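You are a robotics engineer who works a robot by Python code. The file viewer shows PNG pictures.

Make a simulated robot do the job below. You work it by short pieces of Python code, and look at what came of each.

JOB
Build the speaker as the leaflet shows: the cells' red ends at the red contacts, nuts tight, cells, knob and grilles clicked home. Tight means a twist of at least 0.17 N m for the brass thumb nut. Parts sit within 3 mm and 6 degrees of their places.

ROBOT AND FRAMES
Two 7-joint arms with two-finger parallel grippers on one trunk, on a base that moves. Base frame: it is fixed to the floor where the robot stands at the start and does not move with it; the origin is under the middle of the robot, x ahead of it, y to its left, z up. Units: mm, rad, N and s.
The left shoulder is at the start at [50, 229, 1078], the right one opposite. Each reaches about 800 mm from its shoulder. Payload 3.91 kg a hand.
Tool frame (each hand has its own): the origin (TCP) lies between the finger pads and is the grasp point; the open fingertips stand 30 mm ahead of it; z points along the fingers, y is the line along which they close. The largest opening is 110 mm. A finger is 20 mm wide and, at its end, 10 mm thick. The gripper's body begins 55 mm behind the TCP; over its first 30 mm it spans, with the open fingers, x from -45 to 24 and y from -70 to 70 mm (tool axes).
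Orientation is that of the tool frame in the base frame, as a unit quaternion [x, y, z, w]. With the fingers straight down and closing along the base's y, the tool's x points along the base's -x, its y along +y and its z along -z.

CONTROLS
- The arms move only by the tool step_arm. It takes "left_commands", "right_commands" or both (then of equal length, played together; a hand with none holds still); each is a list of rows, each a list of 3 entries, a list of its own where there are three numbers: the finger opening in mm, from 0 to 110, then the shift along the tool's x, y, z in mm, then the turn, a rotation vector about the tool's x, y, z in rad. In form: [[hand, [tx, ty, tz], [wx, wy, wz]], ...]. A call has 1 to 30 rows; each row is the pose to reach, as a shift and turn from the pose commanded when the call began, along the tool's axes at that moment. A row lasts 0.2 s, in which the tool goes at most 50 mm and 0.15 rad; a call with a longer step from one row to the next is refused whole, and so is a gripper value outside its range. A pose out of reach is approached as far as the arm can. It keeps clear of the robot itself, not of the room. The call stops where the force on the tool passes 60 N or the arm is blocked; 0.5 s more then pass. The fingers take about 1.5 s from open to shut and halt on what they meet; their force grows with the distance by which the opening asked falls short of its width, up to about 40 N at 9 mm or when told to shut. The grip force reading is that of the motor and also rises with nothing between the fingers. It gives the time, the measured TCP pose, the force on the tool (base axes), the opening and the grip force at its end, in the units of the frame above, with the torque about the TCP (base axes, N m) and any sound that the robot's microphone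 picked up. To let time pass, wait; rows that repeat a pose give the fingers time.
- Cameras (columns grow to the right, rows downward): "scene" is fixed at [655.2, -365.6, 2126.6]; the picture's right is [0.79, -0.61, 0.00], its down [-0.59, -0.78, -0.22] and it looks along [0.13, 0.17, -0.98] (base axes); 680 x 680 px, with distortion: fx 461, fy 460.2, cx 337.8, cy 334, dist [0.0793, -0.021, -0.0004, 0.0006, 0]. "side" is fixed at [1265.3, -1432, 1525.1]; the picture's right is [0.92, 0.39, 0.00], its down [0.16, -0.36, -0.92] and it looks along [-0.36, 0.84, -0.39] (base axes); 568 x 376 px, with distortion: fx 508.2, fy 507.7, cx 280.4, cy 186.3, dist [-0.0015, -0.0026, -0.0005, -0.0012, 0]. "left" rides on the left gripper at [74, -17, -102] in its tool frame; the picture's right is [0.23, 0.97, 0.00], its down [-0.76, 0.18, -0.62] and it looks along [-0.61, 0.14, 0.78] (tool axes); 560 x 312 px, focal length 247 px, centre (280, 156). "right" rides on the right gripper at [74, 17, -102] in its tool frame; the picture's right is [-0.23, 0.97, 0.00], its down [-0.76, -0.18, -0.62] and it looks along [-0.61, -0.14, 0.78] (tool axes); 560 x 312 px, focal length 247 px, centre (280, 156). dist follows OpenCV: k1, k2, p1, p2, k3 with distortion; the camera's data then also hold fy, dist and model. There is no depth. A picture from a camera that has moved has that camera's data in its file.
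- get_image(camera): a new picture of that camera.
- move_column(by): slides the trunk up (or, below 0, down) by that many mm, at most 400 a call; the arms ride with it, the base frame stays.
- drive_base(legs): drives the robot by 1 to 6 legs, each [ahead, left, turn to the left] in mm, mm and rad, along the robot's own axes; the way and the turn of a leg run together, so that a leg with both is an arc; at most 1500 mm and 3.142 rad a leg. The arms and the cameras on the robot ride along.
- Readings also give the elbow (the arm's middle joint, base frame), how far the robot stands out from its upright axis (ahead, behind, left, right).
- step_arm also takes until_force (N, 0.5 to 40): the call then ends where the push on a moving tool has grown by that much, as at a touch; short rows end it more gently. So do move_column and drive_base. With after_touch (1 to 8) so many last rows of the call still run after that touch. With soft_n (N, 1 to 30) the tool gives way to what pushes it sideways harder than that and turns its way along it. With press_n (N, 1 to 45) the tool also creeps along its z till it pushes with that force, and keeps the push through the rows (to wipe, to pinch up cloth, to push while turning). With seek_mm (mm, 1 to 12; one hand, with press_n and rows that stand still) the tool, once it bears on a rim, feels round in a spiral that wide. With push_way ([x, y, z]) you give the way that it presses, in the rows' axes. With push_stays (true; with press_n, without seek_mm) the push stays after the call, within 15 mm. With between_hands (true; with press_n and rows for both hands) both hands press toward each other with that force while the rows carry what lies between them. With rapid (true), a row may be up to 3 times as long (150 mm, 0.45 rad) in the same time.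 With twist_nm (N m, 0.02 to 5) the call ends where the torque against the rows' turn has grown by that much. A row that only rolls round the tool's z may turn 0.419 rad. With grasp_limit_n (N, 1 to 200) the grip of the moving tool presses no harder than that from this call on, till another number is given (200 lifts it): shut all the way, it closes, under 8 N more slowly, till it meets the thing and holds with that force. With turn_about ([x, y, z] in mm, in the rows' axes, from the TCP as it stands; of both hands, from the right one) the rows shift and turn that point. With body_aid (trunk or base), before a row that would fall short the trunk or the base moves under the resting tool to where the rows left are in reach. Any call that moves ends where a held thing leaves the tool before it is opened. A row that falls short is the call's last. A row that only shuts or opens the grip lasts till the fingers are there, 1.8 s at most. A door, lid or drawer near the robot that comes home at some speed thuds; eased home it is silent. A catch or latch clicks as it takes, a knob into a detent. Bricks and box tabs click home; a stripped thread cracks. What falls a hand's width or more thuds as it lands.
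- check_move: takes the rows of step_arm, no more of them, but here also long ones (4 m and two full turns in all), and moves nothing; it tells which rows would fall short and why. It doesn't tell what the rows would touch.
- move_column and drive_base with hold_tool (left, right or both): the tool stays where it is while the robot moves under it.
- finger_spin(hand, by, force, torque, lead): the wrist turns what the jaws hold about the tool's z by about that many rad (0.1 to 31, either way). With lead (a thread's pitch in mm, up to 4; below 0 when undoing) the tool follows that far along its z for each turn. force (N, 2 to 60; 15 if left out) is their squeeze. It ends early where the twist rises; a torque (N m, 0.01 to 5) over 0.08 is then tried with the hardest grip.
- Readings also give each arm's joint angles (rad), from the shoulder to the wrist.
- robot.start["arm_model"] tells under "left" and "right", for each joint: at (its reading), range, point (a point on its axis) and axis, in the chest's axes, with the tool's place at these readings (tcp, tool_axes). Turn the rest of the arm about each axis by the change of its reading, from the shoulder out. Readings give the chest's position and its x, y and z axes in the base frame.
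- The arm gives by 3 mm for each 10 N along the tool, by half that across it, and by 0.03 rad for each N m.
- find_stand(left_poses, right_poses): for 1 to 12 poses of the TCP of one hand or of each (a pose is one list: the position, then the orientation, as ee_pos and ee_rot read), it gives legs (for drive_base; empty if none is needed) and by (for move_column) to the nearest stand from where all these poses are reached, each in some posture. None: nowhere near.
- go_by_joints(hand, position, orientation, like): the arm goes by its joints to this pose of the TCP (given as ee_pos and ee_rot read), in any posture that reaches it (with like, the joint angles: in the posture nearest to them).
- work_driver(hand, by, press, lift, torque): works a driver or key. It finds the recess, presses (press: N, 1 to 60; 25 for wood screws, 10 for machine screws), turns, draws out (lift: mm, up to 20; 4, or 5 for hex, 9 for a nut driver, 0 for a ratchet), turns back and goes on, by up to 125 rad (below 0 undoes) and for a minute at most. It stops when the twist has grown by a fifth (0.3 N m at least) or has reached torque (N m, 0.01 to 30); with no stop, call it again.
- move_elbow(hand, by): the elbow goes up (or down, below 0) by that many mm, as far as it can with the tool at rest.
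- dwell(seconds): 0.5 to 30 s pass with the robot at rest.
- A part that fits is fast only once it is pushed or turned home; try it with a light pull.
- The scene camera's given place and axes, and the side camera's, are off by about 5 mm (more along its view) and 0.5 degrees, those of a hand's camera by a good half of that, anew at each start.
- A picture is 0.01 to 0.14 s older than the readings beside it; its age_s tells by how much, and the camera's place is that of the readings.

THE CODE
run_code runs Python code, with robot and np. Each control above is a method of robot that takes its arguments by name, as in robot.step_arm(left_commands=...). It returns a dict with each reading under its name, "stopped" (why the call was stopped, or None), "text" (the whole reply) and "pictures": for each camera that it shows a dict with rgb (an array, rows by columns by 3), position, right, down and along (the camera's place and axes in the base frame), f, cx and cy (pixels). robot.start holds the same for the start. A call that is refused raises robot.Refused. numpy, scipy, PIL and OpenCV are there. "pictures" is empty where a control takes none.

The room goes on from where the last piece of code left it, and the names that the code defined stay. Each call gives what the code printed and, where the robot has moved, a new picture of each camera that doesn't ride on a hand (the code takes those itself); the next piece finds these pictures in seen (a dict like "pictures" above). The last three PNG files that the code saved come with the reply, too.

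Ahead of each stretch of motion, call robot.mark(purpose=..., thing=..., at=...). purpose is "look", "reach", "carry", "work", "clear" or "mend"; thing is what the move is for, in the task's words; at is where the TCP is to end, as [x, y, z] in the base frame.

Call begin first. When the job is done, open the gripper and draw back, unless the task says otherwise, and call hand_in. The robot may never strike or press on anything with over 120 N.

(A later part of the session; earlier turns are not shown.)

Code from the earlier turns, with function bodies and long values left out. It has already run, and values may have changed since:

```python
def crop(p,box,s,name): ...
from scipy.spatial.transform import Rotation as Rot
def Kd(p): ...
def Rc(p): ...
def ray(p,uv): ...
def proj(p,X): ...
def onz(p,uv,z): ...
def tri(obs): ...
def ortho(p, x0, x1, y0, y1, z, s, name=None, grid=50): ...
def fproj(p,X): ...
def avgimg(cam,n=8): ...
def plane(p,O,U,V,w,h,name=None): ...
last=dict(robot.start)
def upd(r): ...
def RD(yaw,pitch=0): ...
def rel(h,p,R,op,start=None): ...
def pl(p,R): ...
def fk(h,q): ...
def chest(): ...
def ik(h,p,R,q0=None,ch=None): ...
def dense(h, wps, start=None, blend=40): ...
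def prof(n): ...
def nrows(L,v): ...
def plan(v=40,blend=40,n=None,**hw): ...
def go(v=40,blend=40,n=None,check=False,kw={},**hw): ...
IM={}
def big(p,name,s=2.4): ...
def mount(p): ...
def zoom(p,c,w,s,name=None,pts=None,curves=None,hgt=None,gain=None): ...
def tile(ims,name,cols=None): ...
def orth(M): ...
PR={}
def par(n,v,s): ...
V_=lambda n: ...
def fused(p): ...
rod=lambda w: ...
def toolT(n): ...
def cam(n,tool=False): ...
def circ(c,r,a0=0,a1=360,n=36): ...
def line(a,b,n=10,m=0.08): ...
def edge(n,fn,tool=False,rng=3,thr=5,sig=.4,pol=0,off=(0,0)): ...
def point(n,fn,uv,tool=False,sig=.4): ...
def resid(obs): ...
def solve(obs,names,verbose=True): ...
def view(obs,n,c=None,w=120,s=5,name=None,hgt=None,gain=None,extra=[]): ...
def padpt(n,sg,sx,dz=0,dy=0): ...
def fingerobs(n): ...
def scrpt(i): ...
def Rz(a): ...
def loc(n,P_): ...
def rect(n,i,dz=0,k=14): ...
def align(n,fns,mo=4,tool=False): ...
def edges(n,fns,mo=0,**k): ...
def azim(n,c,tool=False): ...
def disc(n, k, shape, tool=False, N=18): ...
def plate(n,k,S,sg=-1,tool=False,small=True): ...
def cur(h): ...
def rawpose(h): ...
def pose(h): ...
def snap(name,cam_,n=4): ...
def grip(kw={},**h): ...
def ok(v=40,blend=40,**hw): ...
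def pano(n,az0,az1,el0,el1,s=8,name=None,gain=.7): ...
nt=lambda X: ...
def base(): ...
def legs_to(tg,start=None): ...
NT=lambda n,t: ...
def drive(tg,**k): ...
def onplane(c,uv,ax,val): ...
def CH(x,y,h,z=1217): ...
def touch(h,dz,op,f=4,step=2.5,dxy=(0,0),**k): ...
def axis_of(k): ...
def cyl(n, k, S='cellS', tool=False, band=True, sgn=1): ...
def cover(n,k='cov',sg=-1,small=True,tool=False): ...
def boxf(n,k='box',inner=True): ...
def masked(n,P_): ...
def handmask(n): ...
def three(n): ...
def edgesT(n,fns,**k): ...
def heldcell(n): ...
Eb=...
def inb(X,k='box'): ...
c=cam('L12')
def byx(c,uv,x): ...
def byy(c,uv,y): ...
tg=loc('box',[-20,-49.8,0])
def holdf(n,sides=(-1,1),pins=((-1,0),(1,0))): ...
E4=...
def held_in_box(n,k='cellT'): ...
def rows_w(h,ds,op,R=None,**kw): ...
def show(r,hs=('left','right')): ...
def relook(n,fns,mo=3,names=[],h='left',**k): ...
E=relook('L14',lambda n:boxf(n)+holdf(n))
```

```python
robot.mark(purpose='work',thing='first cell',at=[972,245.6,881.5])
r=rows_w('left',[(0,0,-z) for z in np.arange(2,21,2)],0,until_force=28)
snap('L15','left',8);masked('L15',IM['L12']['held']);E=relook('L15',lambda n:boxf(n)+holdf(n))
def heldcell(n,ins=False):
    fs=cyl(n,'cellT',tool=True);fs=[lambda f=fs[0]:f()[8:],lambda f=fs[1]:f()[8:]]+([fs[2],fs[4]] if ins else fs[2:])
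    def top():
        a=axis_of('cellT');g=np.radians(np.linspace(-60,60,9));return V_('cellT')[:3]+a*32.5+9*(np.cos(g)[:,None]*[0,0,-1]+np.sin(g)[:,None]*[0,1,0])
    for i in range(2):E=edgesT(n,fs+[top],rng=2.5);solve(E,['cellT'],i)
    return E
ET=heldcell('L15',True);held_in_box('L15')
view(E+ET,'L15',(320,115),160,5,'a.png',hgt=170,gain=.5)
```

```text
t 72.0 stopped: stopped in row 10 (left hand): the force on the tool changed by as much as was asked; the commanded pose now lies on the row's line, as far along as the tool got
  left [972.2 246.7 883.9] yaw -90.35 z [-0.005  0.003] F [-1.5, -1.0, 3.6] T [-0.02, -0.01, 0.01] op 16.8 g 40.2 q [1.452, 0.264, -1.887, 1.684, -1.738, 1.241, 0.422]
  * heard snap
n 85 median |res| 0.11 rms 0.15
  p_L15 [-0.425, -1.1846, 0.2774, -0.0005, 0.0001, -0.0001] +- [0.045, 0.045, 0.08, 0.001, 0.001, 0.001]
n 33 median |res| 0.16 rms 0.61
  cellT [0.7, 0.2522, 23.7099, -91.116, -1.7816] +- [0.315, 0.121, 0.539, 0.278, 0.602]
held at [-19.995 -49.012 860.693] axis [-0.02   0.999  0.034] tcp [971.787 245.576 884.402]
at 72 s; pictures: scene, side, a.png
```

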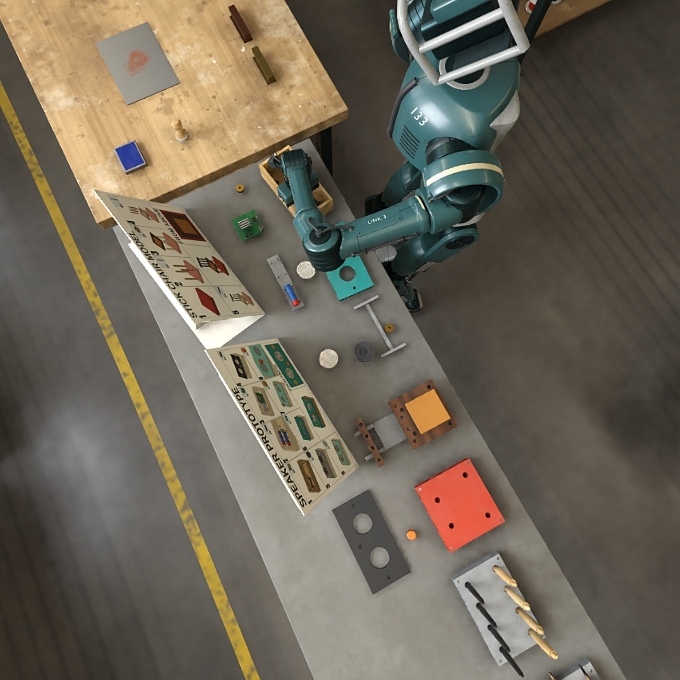

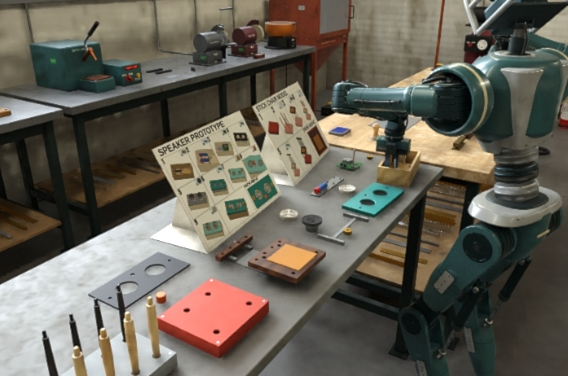

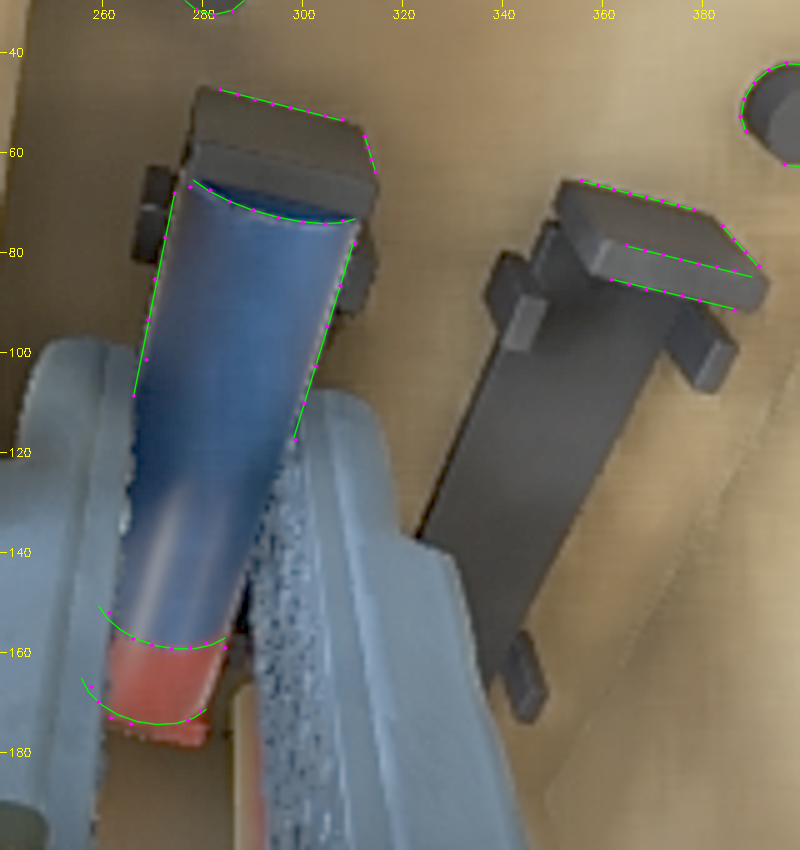

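```python
r=rows_w('left',[(0,0,1.4),(0,0,2.8),(0,0,2.8)],0)
snap('L16','left',8)
tile([zoom(IM[n],(320,110),160,3,gain=.5) for n in('L15','L16')],'a.png')
masked('L16',IM['L12']['held']);E=relook('L16',lambda n:boxf(n)+holdf(n));held_in_box('L16')
```

```text
t 72.9 stopped: None
  left [973.1 245.4 884.9] yaw -90.21 z [-0.004  0.001] F [-0.6, -0.8, -2.9] T [-0.01, -0.01, 0.03] op 16.8 g 39.8 q [1.452, 0.265, -1.887, 1.688, -1.737, 1.243, 0.426]
n 85 median |res| 0.11 rms 0.21
  p_L16 [-0.9121, 0.4414, -0.4989, 0.0003, 0.0001, -0.001] +- [0.045, 0.046, 0.08, 0.001, 0.001, 0.001]
held at [-19.932 -49.06  860.859] axis [-0.021  0.999  0.033] tcp [971.814 245.541 884.569]
at 73 s; pictures: scene, side, a.png
```

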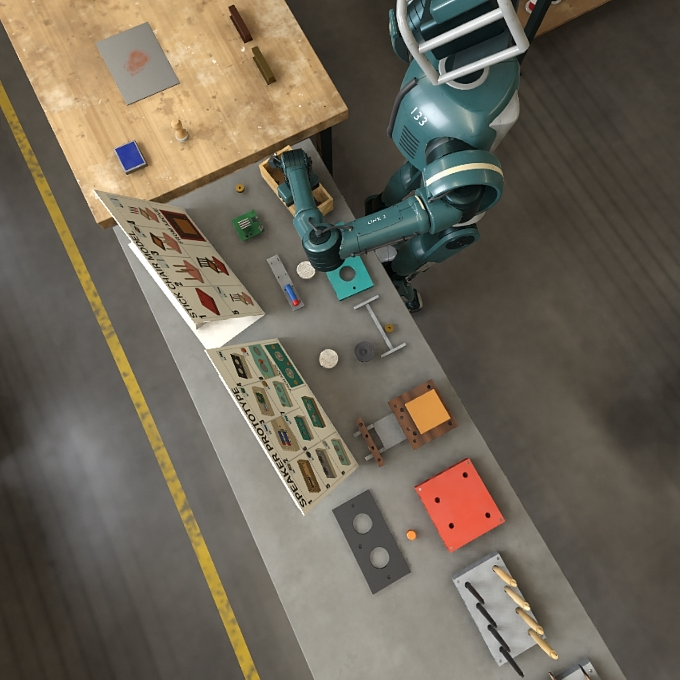

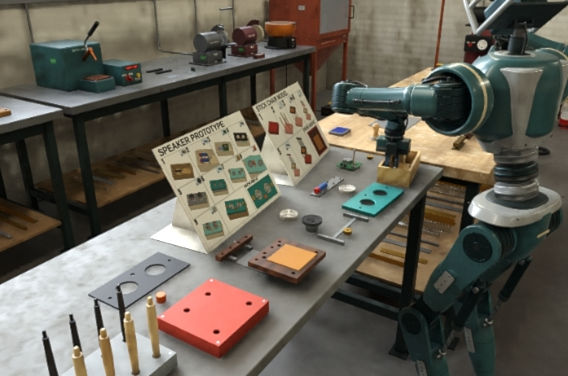

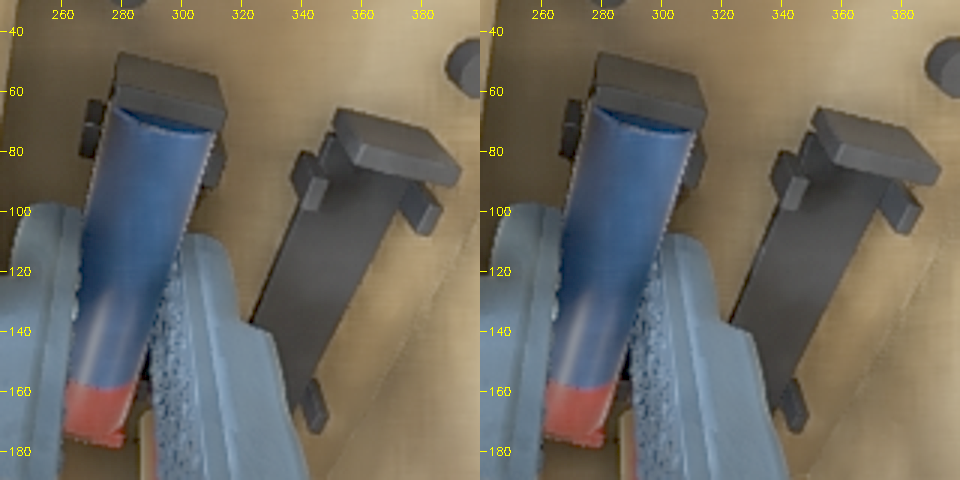

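```python
CMD={'left':[pose('left')[0]+[0,0,1.2],Rot.concatenate([RD(269.7),pose('left')[1]]).mean([.7,.3])],'right':list(pose('right'))}
def resync(h,gp=1,gr=1):
    p,R=pose(h);c,C=CMD[h];CMD[h]=[c+gp*(p-c),C*Rot.from_rotvec(gr*(C.inv()*R).as_rotvec())]
def send(T,kw={},free=False):
    r=upd(robot.step_arm(**{h+'_commands':[rel(h,*w,start=CMD[h]) for w in T[h]] for h in T},**kw))
    for h in T:
        CMD[h]=[np.array(T[h][-1][0],float),T[h][-1][1]]
        if r['stopped'] or any(k in kw for k in('press_n','soft_n','seek_mm')):
            big_=(CMD[h][1].inv()*pose(h)[1]).magnitude()>.015;resync(h,1,1 if big_ else .3)
        elif free:
            big_=np.linalg.norm(CMD[h][0]-pose(h)[0])>6;resync(h,1 if big_ else .25,1 if big_ else .2)
    show(r,tuple(T));return r
def plan(v=40,blend=40,n=None,**hw):
    fs={h:dense(h,w,start=CMD[h],blend=blend) for h,w in hw.items()}
    n=n or max(nrows(L,v) for _,L in fs.values())
    return {h:[at(u*L) for u in prof(n)[0]] for h,(at,L) in fs.items()}
def go(v=40,blend=40,n=None,kw={},**hw):
    T=plan(v,blend,n,**hw);N=len(next(iter(T.values())))
    for pa in np.array_split(np.arange(N),int(np.ceil(N/30))):
        r=send({h:[T[h][i] for i in pa] for h in T},kw,True)
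        if r['stopped']:break
    return r
def rows_w(h,ds,op,dR=None,**kw):
    c,C=CMD[h];C=dR*C if dR is not None else C
    return send({h:[(c+np.array(d,float),C,op[i] if isinstance(op,list) else op) for i,d in enumerate(ds)]},kw)
robot.mark(purpose='clear',thing='first cell',at=[972,246,950])
grip(left=21.5)
robot.mark(purpose='reach',thing='second cell',at=[785.1,36.6,879])
p,R=CMD['left']
go(v=38,blend=25,left=[(p+[0,0,82],R,21.5),([900,190,965],RD(266),30),([785.1,36.6,935],RD(260.5),30),([785.1,36.6,879],RD(260.5),30)])
snap('L17','left');E=relook('L17',lambda n:cyl(n,'cell2')+cover(n),names=['cell2'],mo=5,rng=2)
t,R=toolT('L17');print(t,R.T@(V_('cell2')[:3]-t))
view(E,'L17',(280,120),400,2,'a.png',hgt=200)
```

```text
t 73.5 stopped: None
  left [972.2 246.4 886.5] yaw -90.36 z [-0.004  0.001] F [-0.1, 1.1, -0.3] T [-0.02, 0.02, 0.02] op 21.6 g 0.0 q [1.454, 0.264, -1.885, 1.688, -1.735, 1.246, 0.424]
  * left_mean force [0.08, -0.1, -1.34]
t 76.9 stopped: None
  left [787.   35.5 878.5] yaw -99.77 z [0.003 0.005] F [-0.7, 0.3, 0.7] T [-0.01, 0.01, -0.03] op 29.4 g 0.0 q [1.473, 0.939, -1.918, 1.689, -1.682, 1.152, -0.426]
n 109 median |res| 0.16 rms 0.35
  p_L17 [0.5651, 0.795, 0.4193, -0.0005, -0.0006, 0.0013] +- [0.189, 0.192, 0.222, 0.001, 0.001, 0.001]
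  cell2 [785.2677, 36.1177, 852.8042, -9.6062, 0.0062] +- [0.198, 0.224, 0.297, 0.16, 0.05]
[787.333  36.148 879.473] [-0.5   -2.093 26.662]
at 77 s; pictures: scene, side, a.png
```

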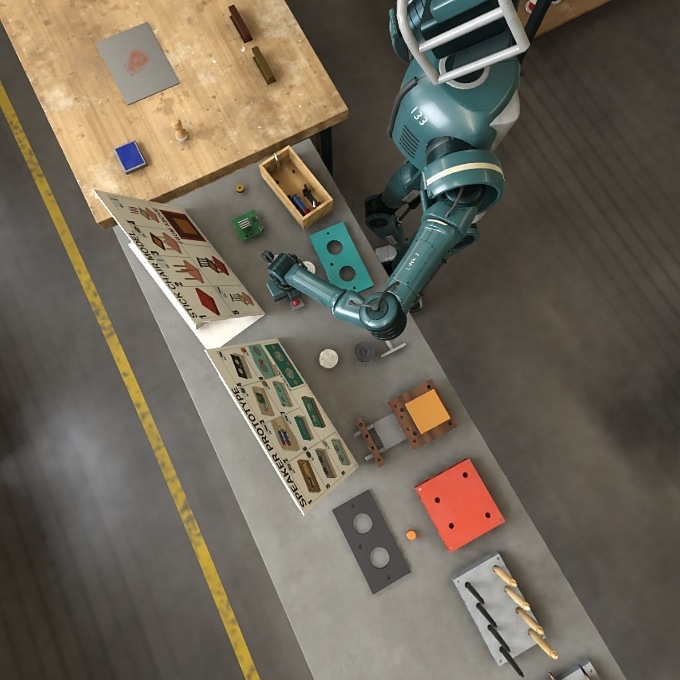

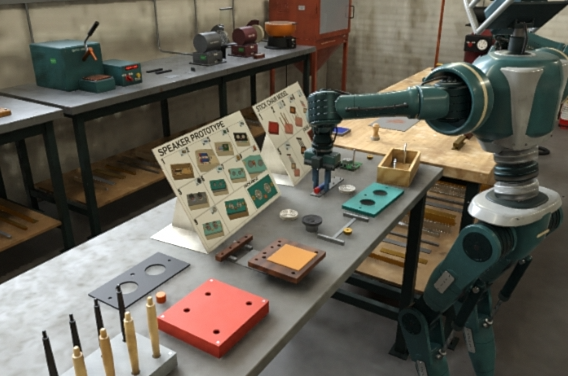

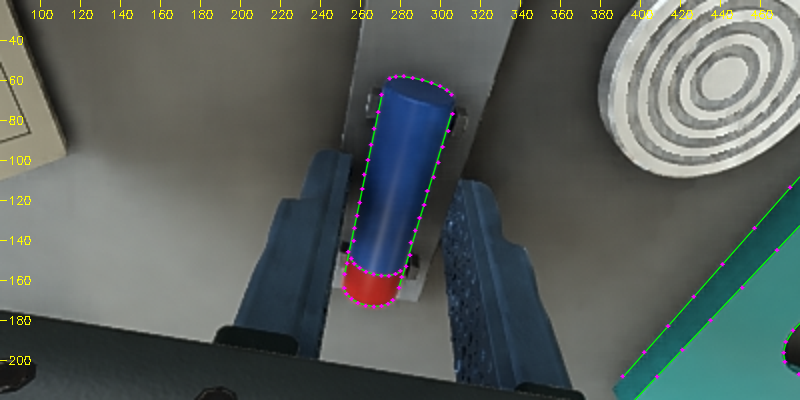

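```python
rows_w('left',[(-2,0,-1.3)]*4,[24,0,0,0])
robot.mark(purpose='carry',thing='second cell',at=[1012,245.4,884])
if last['left_grip_force']<35: grip(left=0)
p,R=CMD['left'];tg=loc('box',[20,-49.6,0]);tg[2]=902.5
go(v=35,blend=35,left=[(p+[0,0,70],R,0),([930,240,978],RD(268),0),([*tg[:2],975],RD(269.65),0),(tg,RD(269.65),0)])
snap('L18','left',8);masked('L18',IM['L12']['held']);E=relook('L18',lambda n:boxf(n)+holdf(n),mo=4);ET=heldcell('L18');held_in_box('L18')
view(E+ET,'L18',(260,100),200,4,'a.png',hgt=190,gain=.5)
```

```text
t 78.0 stopped: None
  left [784.4  35.7 878.8] yaw -99.60 z [0.003 0.005] F [2.5, -1.4, 2.5] T [-0.03, -0.06, 0.05] op 16.7 g 39.9 q [1.47, 0.934, -1.916, 1.676, -1.679, 1.152, -0.431]
  * left_mean force [1.33, -1.22, 1.59]
t 81.9 stopped: None
  left [1013.6  246.8  904. ] yaw -90.54 z [0.003 0.007] F [-0.7, 0.6, -0.4] T [0.0, -0.02, 0.0] op 16.7 g 39.9 q [1.489, 0.223, -1.878, 1.787, -1.726, 1.265, 0.552]
n 82 median |res| 0.09 rms 0.23
  p_L18 [-0.4262, -0.7823, -0.6571, -0.0004, -0.0001, 0.0004] +- [0.053, 0.055, 0.087, 0.001, 0.001, 0.001]
n 45 median |res| 0.41 rms 0.61
  cellT [0.2219, 0.5468, 26.3034, -90.9908, 0.9993] +- [0.163, 0.119, 0.361, 0.296, 0.516]
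held at [ 21.1   -48.817 877.227] axis [-0.014  1.    -0.011] tcp [1012.372  245.887  903.527]
at 82 s; pictures: scene, side, a.png
```

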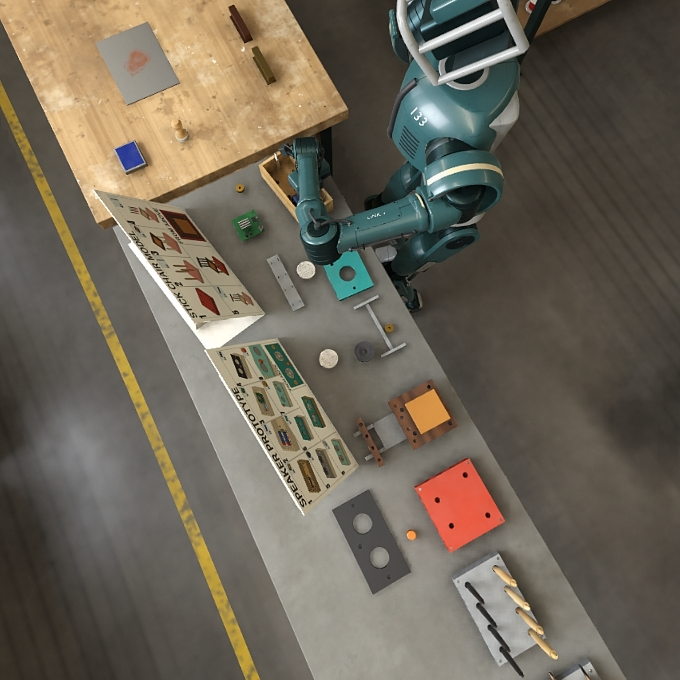

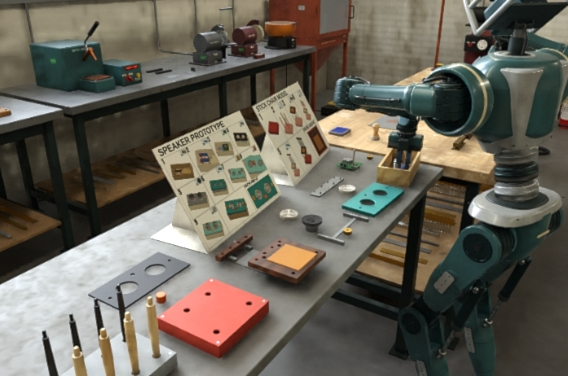

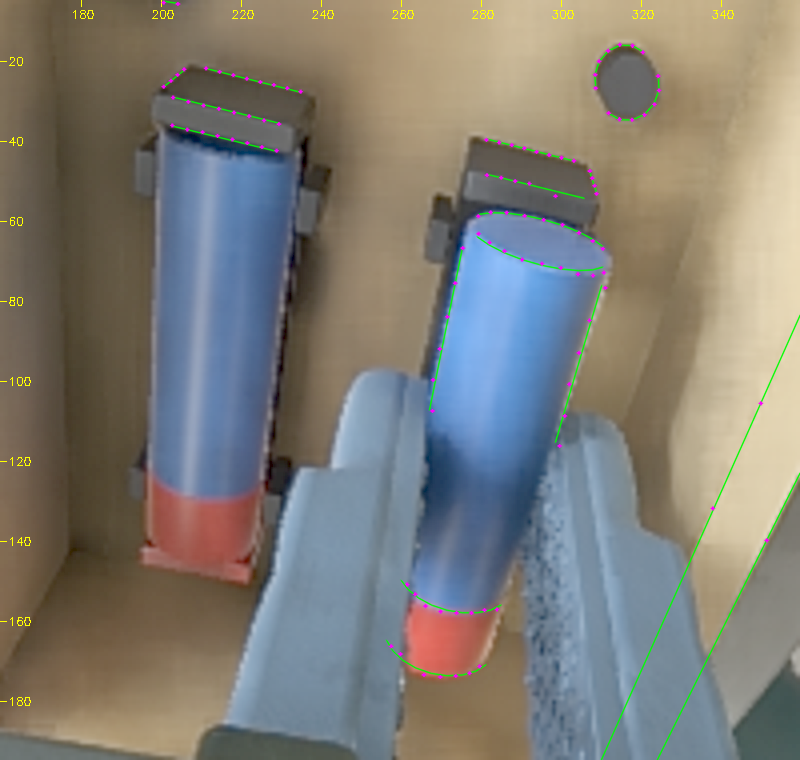

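```python
r=rows_w('left',[(-.5,-1.3,-z) for z in(.5,1.5,3,5.5,8,11,13)],0,until_force=4)
z=pose('left')[0][2]
if z<895:
    robot.mark(purpose='work',thing='second cell',at=[1012,245,885])
    r=rows_w('left',[(0,0,-z) for z in np.arange(2,23,2)],0,until_force=28)
    if 'heard' in r: rows_w('left',[(0,0,1.4),(0,0,2.8),(0,0,2.8)],0)
snap('L19','left',8);masked('L19',IM['L12']['held']);E=relook('L19',lambda n:boxf(n)+holdf(n),mo=4);held_in_box('L19')
view(E,'L19',(260,100),200,3,'a.png',hgt=190,gain=.5)
```

```text
t 84.1 stopped: stopped in row 7 (left hand): the force on the tool changed by as much as was asked; the commanded pose now lies on the row's line, as far along as the tool got
  left [1012.2  245.6  890.9] yaw -90.55 z [0.004 0.006] F [1.2, -0.3, 0.6] T [-0.04, 0.03, -0.02] op 16.7 g 40.4 q [1.466, 0.222, -1.895, 1.773, -1.749, 1.248, 0.548]
t 86.8 stopped: stopped in row 11 (left hand): the force on the tool changed by as much as was asked; the commanded pose now lies on the row's line, as far along as the tool got
  left [1011.   246.7  884.5] yaw -90.58 z [-0.002  0.002] F [-1.5, 0.4, 2.9] T [0.08, -0.01, 0.0] op 16.7 g 40.4 q [1.454, 0.215, -1.901, 1.758, -1.761, 1.246, 0.546]
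  * heard snap
t 87.5 stopped: None
  left [1011.2  244.2  885. ] yaw -90.68 z [-0. -0.] F [0.9, 1.2, -2.8] T [0.02, -0.03, -0.12] op 16.7 g 39.3 q [1.456, 0.22, -1.901, 1.765, -1.758, 1.248, 0.543]
n 74 median |res| 0.10 rms 0.19
  p_L19 [0.8592, -0.2828, -0.914, -0.0001, -0.0002, 0.0009] +- [0.043, 0.044, 0.071, 0.001, 0.001, 0.001]
held at [ 20.367 -50.661 858.255] axis [-0.013  1.    -0.018] tcp [1011.712  244.235  884.558]
at 88 s; pictures: scene, side, a.png
```

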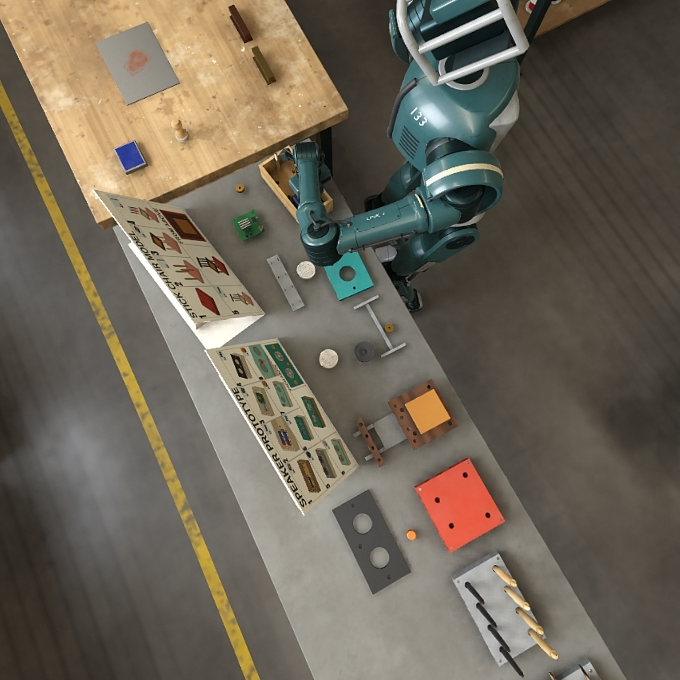

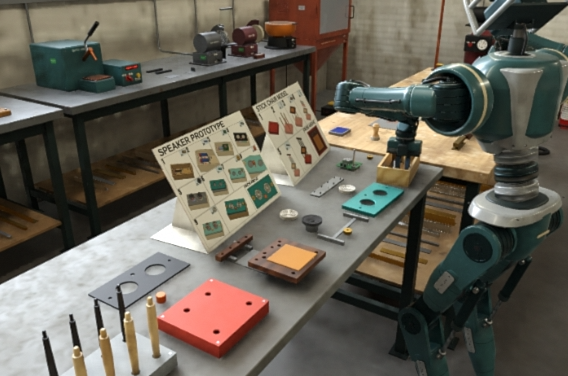

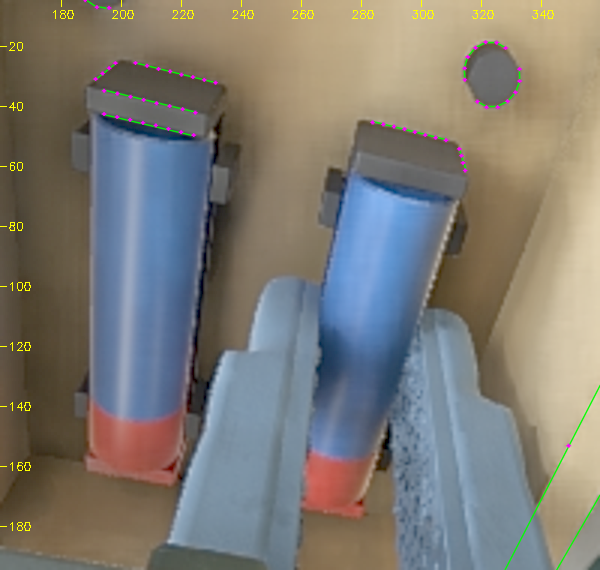

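```python
cs,cd=cam('S1'),cam('D1')
hs=tri([(cs,(244,223)),(cd,(347,158.8)),(cam('L8'),(246.5,46))]);print(hs,tri([(cs,(256.1,217)),(cd,(353.7,148.7))]))
print([inb(onz(cs,uv,851)) for uv in[(293.2,171),(277,181.5),(304.7,185.3),(288.5,196)]])
robot.mark(purpose='clear',thing='second cell',at=[1012,245,965])
grip(left=21.5)
robot.mark(purpose='reach',thing='board',at=[hs[0][0],hs[0][1],888])
p,R=CMD['left']
go(v=42,blend=30,left=[(p+[0,0,88],R,21.5),([*hs[0][:2],982],RD(169),42),([*hs[0][:2],935],RD(169),42)])
snap('L20','left',8)
tile([zoom(IM['L20'],(285,75),150,5,gain=.7),zoom(IM['L8'],(246,34),68,10,gain=.7)],'a.png')
```

```text
(array([800.564, 294.933, 867.928]), [1.0820792448831702, 2.307275963841855, 1.3415806503117156]) (array([831.535, 259.452, 924.221]), [1.2156401565444523, 1.2156401565445518])
[array([ 29.272,  58.696, 851.   ]), array([-30.813,  59.689, 851.   ]), array([ 29.419,  -0.849, 851.   ]), array([-30.708,  -0.1  , 851.   ])]
t 88.1 stopped: None
  left [1011.6  245.3  887.4] yaw -90.33 z [ 0.001 -0.   ] F [-0.1, 0.3, -0.5] T [-0.02, 0.0, -0.02] op 21.5 g 0.2 q [1.457, 0.218, -1.897, 1.763, -1.754, 1.251, 0.548]
  * left_mean force [0.14, 0.08, -1.8]
t 92.7 stopped: None
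  left [801.6 293.6 932.1] yaw 169.15 z [0. 0.] F [0.1, -0.7, -0.3] T [0.04, 0.0, 0.01] op 41.5 g 0.0 q [1.471, 0.164, -1.733, 0.977, -1.552, 1.368, -1.979]
at 93 s; pictures: scene, side, a.png
```

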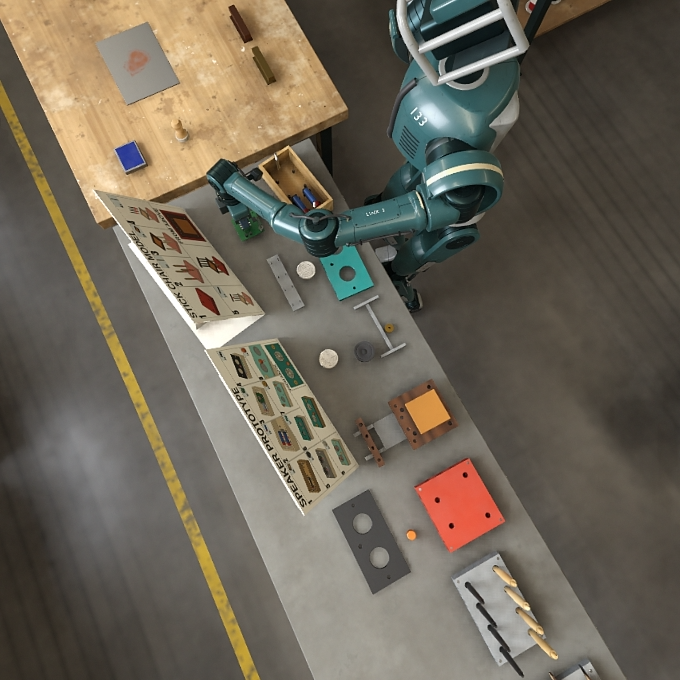

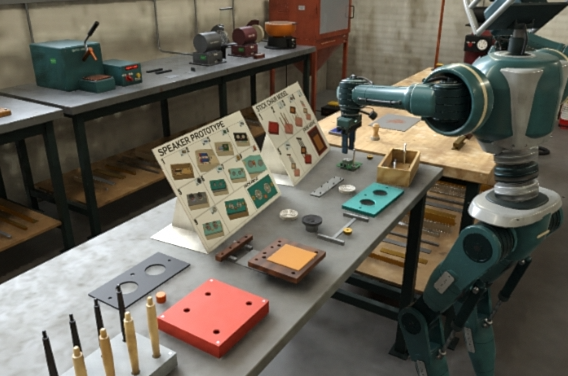

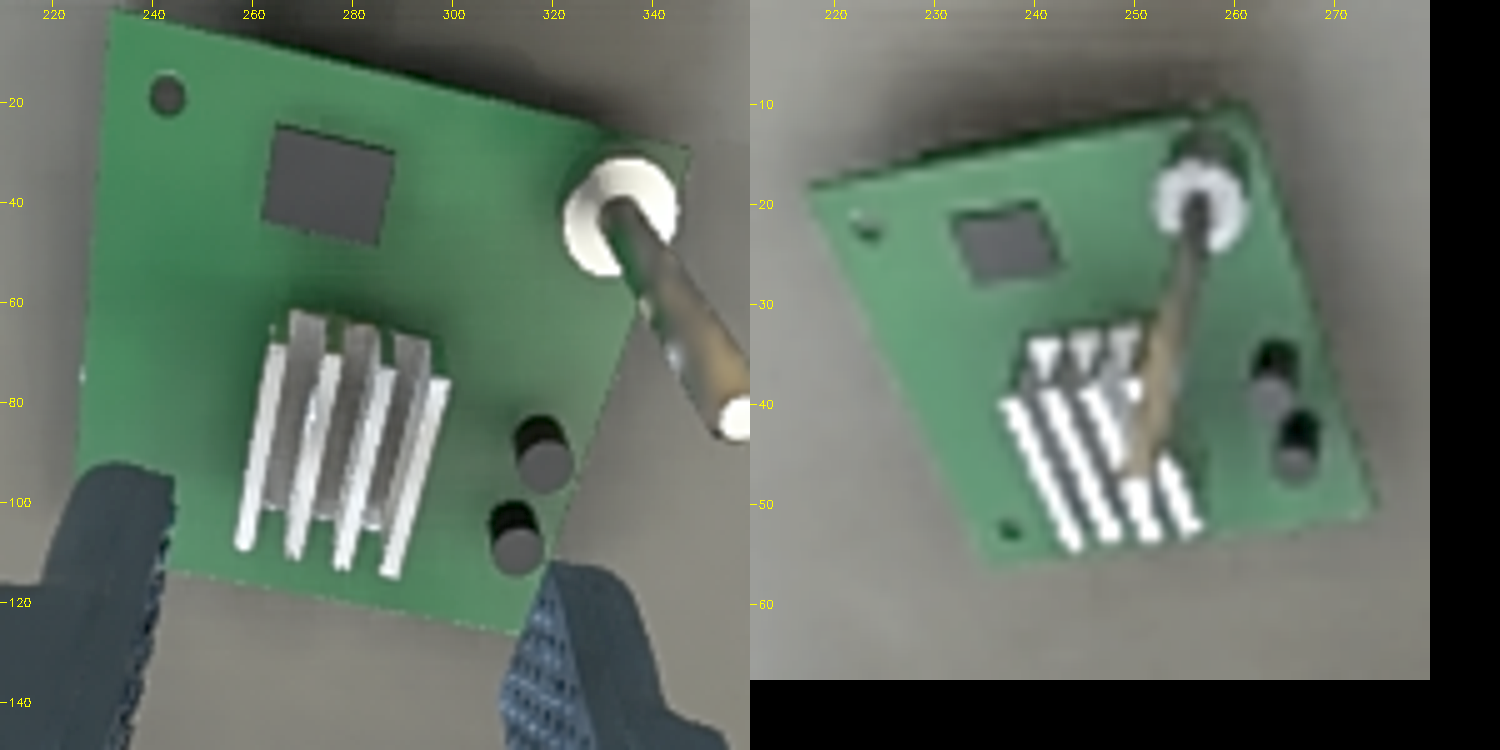

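```python
c20,c8=cam('L20'),cam('L8')
for nm,a,b,s in[('corner',(231.3,1.5),(217,18.2),(253.5,209)),('corner2',(347.3,28.8),(261,9.7),(263.8,229.8)),('hole',(243,18.7),(223,22.2),(251.9,212)),('shaft',(357.8,83),(250.3,48.3),(256.1,217)),('fin',(258,109),(244,54.3),(238,222)),('fin2',(287.3,114.5),(255.8,52.6),(241.6,228.6)),('cap',(318.5,93),(263.4,39.3),(250,232.3))]:
    print(nm,tri([(c20,a),(c8,b)]),tri([(c20,a),(c8,b),(cs,s)]))
zoom(IM['L7'],(190,92),70,12,'b.png',gain=.6,hgt=60)
big(IM['L20'],'a.png',2)
```

```text
corner (array([851.58 , 325.853, 847.51 ]), [0.21176710345062977, 0.2117671034508926]) (array([852.247, 325.252, 848.996]), [0.5697520360837639, 0.43319348379095035, 0.5018541931743318])
corner2 (array([839.64 , 250.448, 848.395]), [0.024553428851231476, 0.02455342885125952]) (array([839.245, 250.956, 848.604]), [0.6356393175015255, 0.6470753404135039, 1.217919836561478])
hole (array([843.024, 319.003, 849.593]), [0.2093892876769141, 0.20938928767690387]) (array([843.119, 319.056, 850.055]), [0.29898765527225074, 0.3101652005875129, 0.38981411926278725])
shaft (array([832.715, 260.145, 923.348]), [0.13522037841132348, 0.13522037841129456]) (array([832.778, 260.226, 923.531]), [0.1338020457671593, 0.21152352326147192, 0.1753822540075032])
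fin (array([787.924, 308.697, 866.997]), [0.07497462194330136, 0.07497462194335626]) (array([789.003, 308.135, 868.507]), [0.4816039903563262, 0.36239941483819665, 0.3419206958862139])
fin2 (array([783.909, 287.102, 866.32 ]), [0.15028305195389938, 0.15028305195396802]) (array([785.191, 286.241, 867.55 ]), [1.0412842642123268, 0.49438281232486386, 1.3299322211575617])
cap (array([799.046, 265.247, 859.909]), [0.04060207298456882, 0.04060207298459222]) (array([799.389, 264.957, 860.102]), [0.4004436941565998, 0.25788249535322333, 0.6197817177464625])
at 93 s; pictures: b.png, a.png
```

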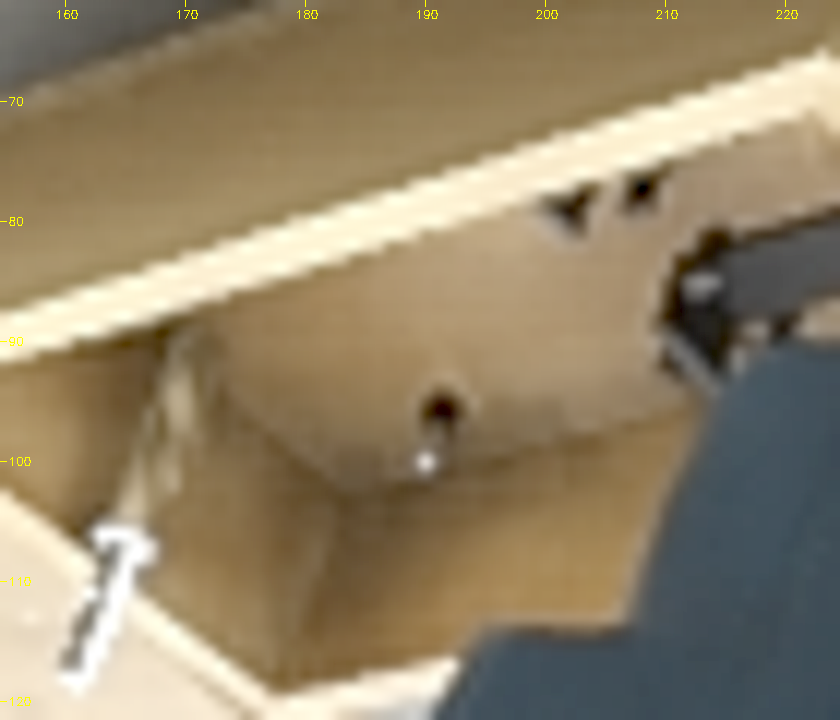

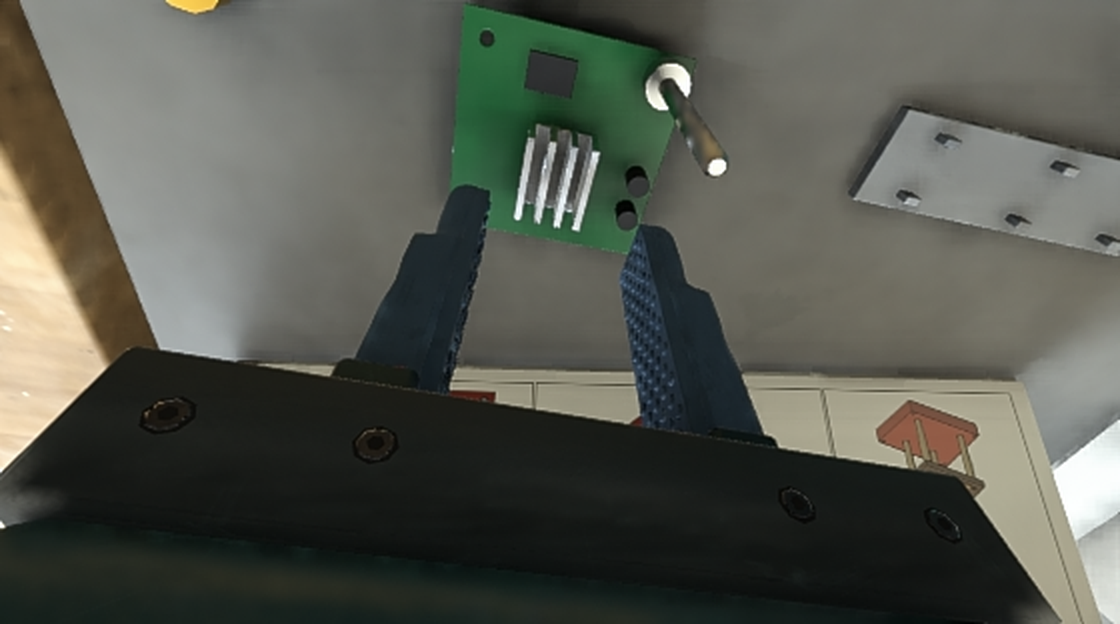

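```python
par('bd',[809,294,849,-9.6,38,37],[5,5,3,3,2,2]);par('bdS',[30,30,2.5,30,-30,74.5,3],[1,2,1,2,2,3,.5]);par('hs',[-8,0,15,12,18.5],[3,3,2,2,3])
def bdf(n,L=lambda P_:loc('bd',P_),small=True):
    def rc(i): v=V_('bd');c=np.array([[1,1],[-1,1],[-1,-1],[1,-1],[1,1]])*[v[5],v[4]];return L(line([*c[i],0],[*c[i+1],0],14,.05))
    fs=[lambda i=i:rc(i) for i in range(4)]
    if small:
        S=lambda:V_('bdS')
        fs+=[lambda s=s:L(circ([s*S()[0],S()[1],0],S()[2],n=13)) for s in(-1,1)]+[lambda:L(circ(S()[3:6],S()[6],n=13))]
    return fs
for it in range(3):
    E=sum([edges(n,bdf(n,small=n=='L20'),3 if it==0 else 0,rng=3 if it<2 else 1.5,sig=.4 if n[0]=='L' else .8) for n in('L20','L8','S1')],[])
    E+=[point('L8',lambda:loc('bd',V_('bdS')[3:6]),(250.3,48.3)),point('S1',lambda:loc('bd',V_('bdS')[3:6]),(256.1,217))]
    solve(E,['bd','bdS','p_L8','p_L20'],2*(it==2))
c20=cam('L20')
for z in(866,868,870):print(z,[inb(onz(c20,u,z),'bd')[:2].round(1).tolist() for u in[(263,68.3),(299.8,75.6),(288.8,115.2),(256.2,109.3)]])
print([inb(onz(c20,u,860),'bd').round(1) for u in[(318.5,93),(312.8,92),(312.8,109.5)]])
view(E,'L20',(290,75),160,5,'a.png')
```

```text
n 179 median |res| 0.16 rms 0.41
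  bd [808.8691, 293.8663, 850.6809, -9.4252, 37.7338, 37.7617] +- [0.31, 0.326, 0.613, 0.144, 0.128, 0.127]
  bdS [29.5914, 29.6661, 2.3736, 29.286, -29.4368, 73.628, 1.8947] +- [0.158, 0.164, 0.069, 0.279, 0.289, 0.709, 0.051]
  p_L8 [-0.0035, 0.1507, 0.2493, 0.0006, 0.0003, -0.0001] +- [0.337, 0.329, 0.361, 0.001, 0.001, 0.001]
  p_L20 [-0.098, -0.3744, -0.4295, -0.0001, 0.0001, 0.0] +- [0.276, 0.321, 0.356, 0.001, 0.001, 0.001]
866 [[6.6, 12.1], [6.9, -12.7], [-23.7, -12.3], [-23.9, 12.1]]
868 [[7.3, 12.1], [7.6, -12.4], [-22.6, -12.0], [-22.8, 12.1]]
870 [[8.0, 12.1], [8.3, -12.1], [-21.5, -11.7], [-21.7, 12.1]]
[array([ -4.8, -30.1, 860. ]), array([ -4.9, -25.8, 860. ]), array([-18.4, -29.9, 860. ])]
at 93 s; pictures: a.png
```

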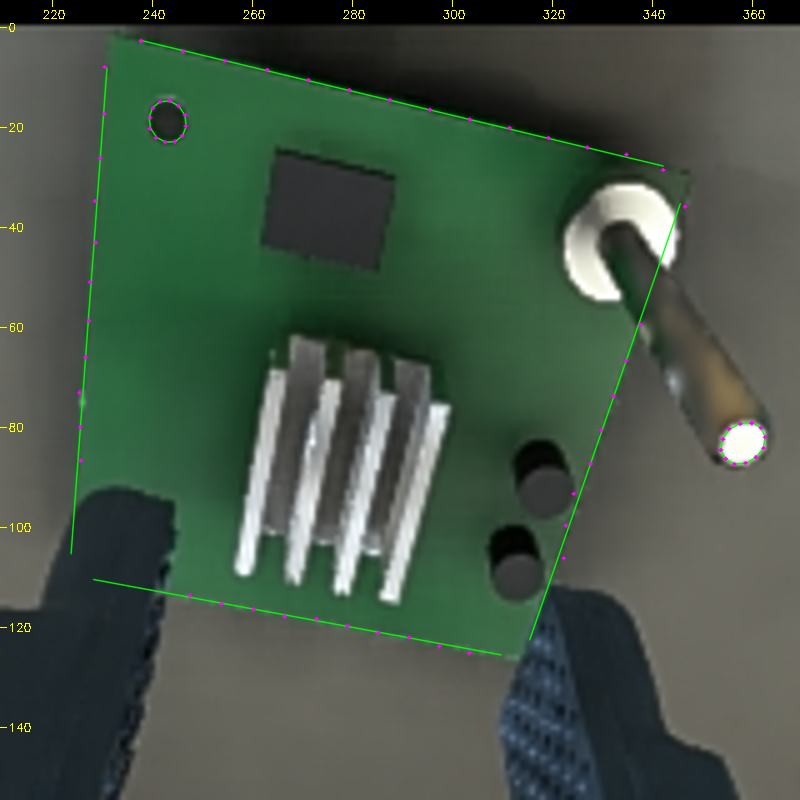

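```python
PR['bd']['m'][4:]=38;PR['bd']['s'][4:]=.03;PR['bdS']['m'][:5]=[30,30,2.5,30,-30];PR['bdS']['s'][:5]=.2
solve(E,['bd','bdS','p_L8','p_L20']);Ebd=E
resync('left',.7,.5)
tg=loc('bd',[-5,0,0]);tg[2]=891.3;print(tg)
go(v=14,left=[(tg+[0,0,20],RD(170.6),36),(tg,RD(170.6),36)])
snap('L21','left');E=relook('L21',bdf,mo=5,rng=2)
solve(E+Ebd,['bd','bdS','p_L8','p_L20','p_L21'],2)
t,R=toolT('L21');print(t,inb(t,'bd'))
view(E,'L21',(290,110),200,3,'a.png')
```

```text
n 179 median |res| 0.20 rms 0.43
  bd [808.4693, 294.2151, 849.5303, -9.4873, 37.9951, 38.0067] +- [0.276, 0.298, 0.405, 0.134, 0.029, 0.028]
  bdS [29.8343, 29.8837, 2.4015, 29.6736, -29.707, 74.2632, 1.9027] +- [0.108, 0.115, 0.066, 0.143, 0.149, 0.436, 0.051]
[803.538 295.039 891.3  ]
t 94.1 stopped: None
  left [803.3 294.3 892.1] yaw 170.67 z [-0.002 -0.003] F [0.1, -0.7, 2.5] T [-0.14, 0.03, 0.05] op 35.4 g 0.2 q [1.403, 0.129, -1.756, 0.909, -1.58, 1.309, -1.976]
n 61 median |res| 0.18 rms 0.35
  p_L21 [0.2638, 0.492, -0.6017, 0.0003, 0.0002, 0.0002] +- [0.057, 0.052, 0.105, 0.001, 0.001, 0.001]
n 240 median |res| 0.19 rms 0.40
  bd [808.4263, 293.973, 849.9052, -9.4803, 37.9891, 38.0112] +- [0.23, 0.238, 0.306, 0.101, 0.028, 0.028]
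  bdS [29.8221, 29.9001, 2.4609, 29.6418, -29.6569, 74.2312, 1.8735] +- [0.082, 0.085, 0.044, 0.126, 0.139, 0.296, 0.032]
  p_L8 [0.0701, -0.0437, 0.2597, 0.0004, 0.0002, -0.0001] +- [0.314, 0.313, 0.356, 0.001, 0.001, 0.001]
  p_L20 [-0.06, -0.3405, -0.0274, 0.0003, 0.0003, -0.0] +- [0.23, 0.238, 0.285, 0.001, 0.001, 0.001]
  p_L21 [0.1889, 0.2776, -0.306, 0.0002, 0.0, 0.0001] +- [0.228, 0.237, 0.278, 0.001, 0.001, 0.001]
[803.355 294.58  892.57 ] [ -5.102  -0.236 892.57 ]
at 94 s; pictures: scene, side, a.png
```

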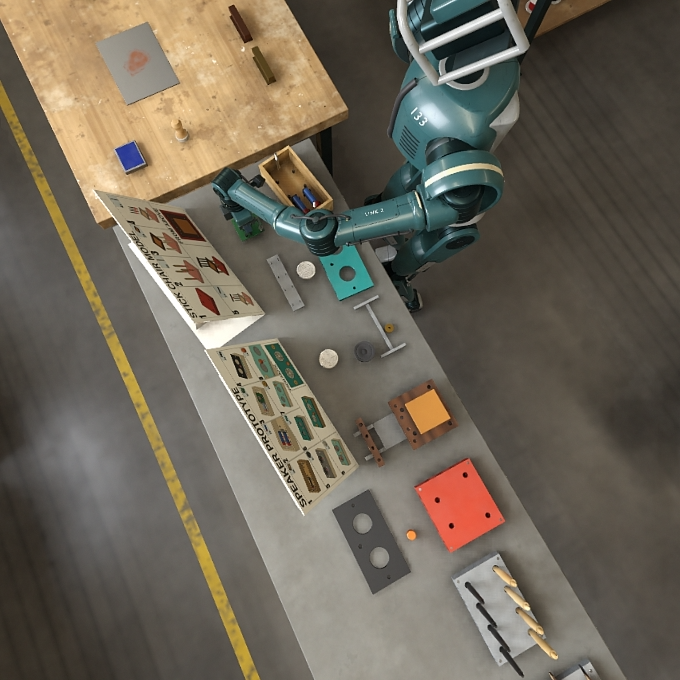

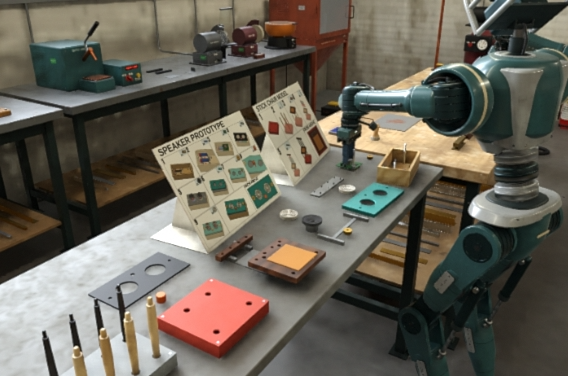

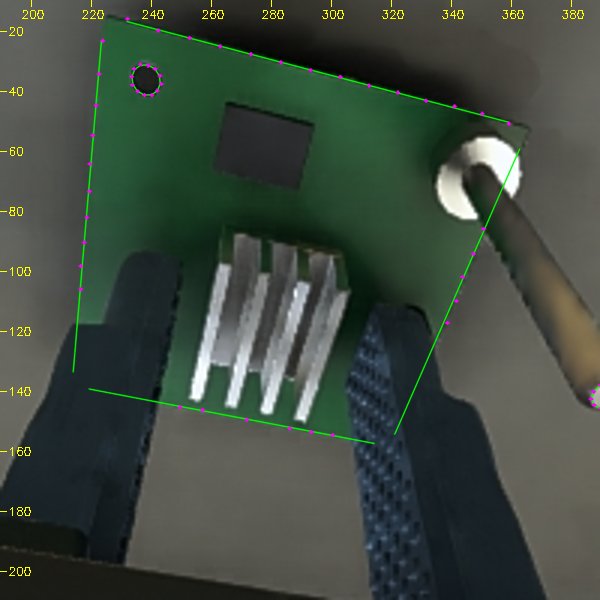

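```python
rows_w('left',[(0,0,1),(0,0,1),(0,0,.5),(0,0,.5),(0,0,.5)],8)
snap('L22','left');E=relook('L22',bdf,mo=4,rng=2)
robot.mark(purpose='carry',thing='board',at=[987,325,898])
p,R=CMD['left']
go(v=35,blend=35,left=[(p+[0,0,85],R,8),([989,298,978],RD(179.65),8),([989,298,958],RD(179.65),8)])
snap('L23','left',8)
zoom(IM['L23'],(280,100),400,3,'a.png',hgt=200,gain=.6)
```

```text
t 95.2 stopped: None
  left [802.8 294.4 892.4] yaw 170.63 z [-0.    -0.004] F [0.2, 0.0, 0.8] T [-0.01, 0.0, -0.01] op 22.8 g 39.7 q [1.403, 0.127, -1.756, 0.906, -1.578, 1.311, -1.979]
  * left_mean force [0.11, 0.13, 0.33]
n 58 median |res| 0.12 rms 0.33
  p_L22 [0.7316, 0.4222, -0.2119, 0.0003, 0.0003, -0.0004] +- [0.056, 0.051, 0.105, 0.001, 0.001, 0.001]
t 97.9 stopped: None
  left [989.7 296.7 958.3] yaw 179.56 z [ 0.002 -0.004] F [0.2, -0.6, -0.9] T [0.0, 0.0, 0.0] op 22.8 g 40.1 q [1.548, 0.133, -1.759, 1.587, -1.593, 1.382, -1.159]
at 98 s; pictures: scene, side, a.png
```

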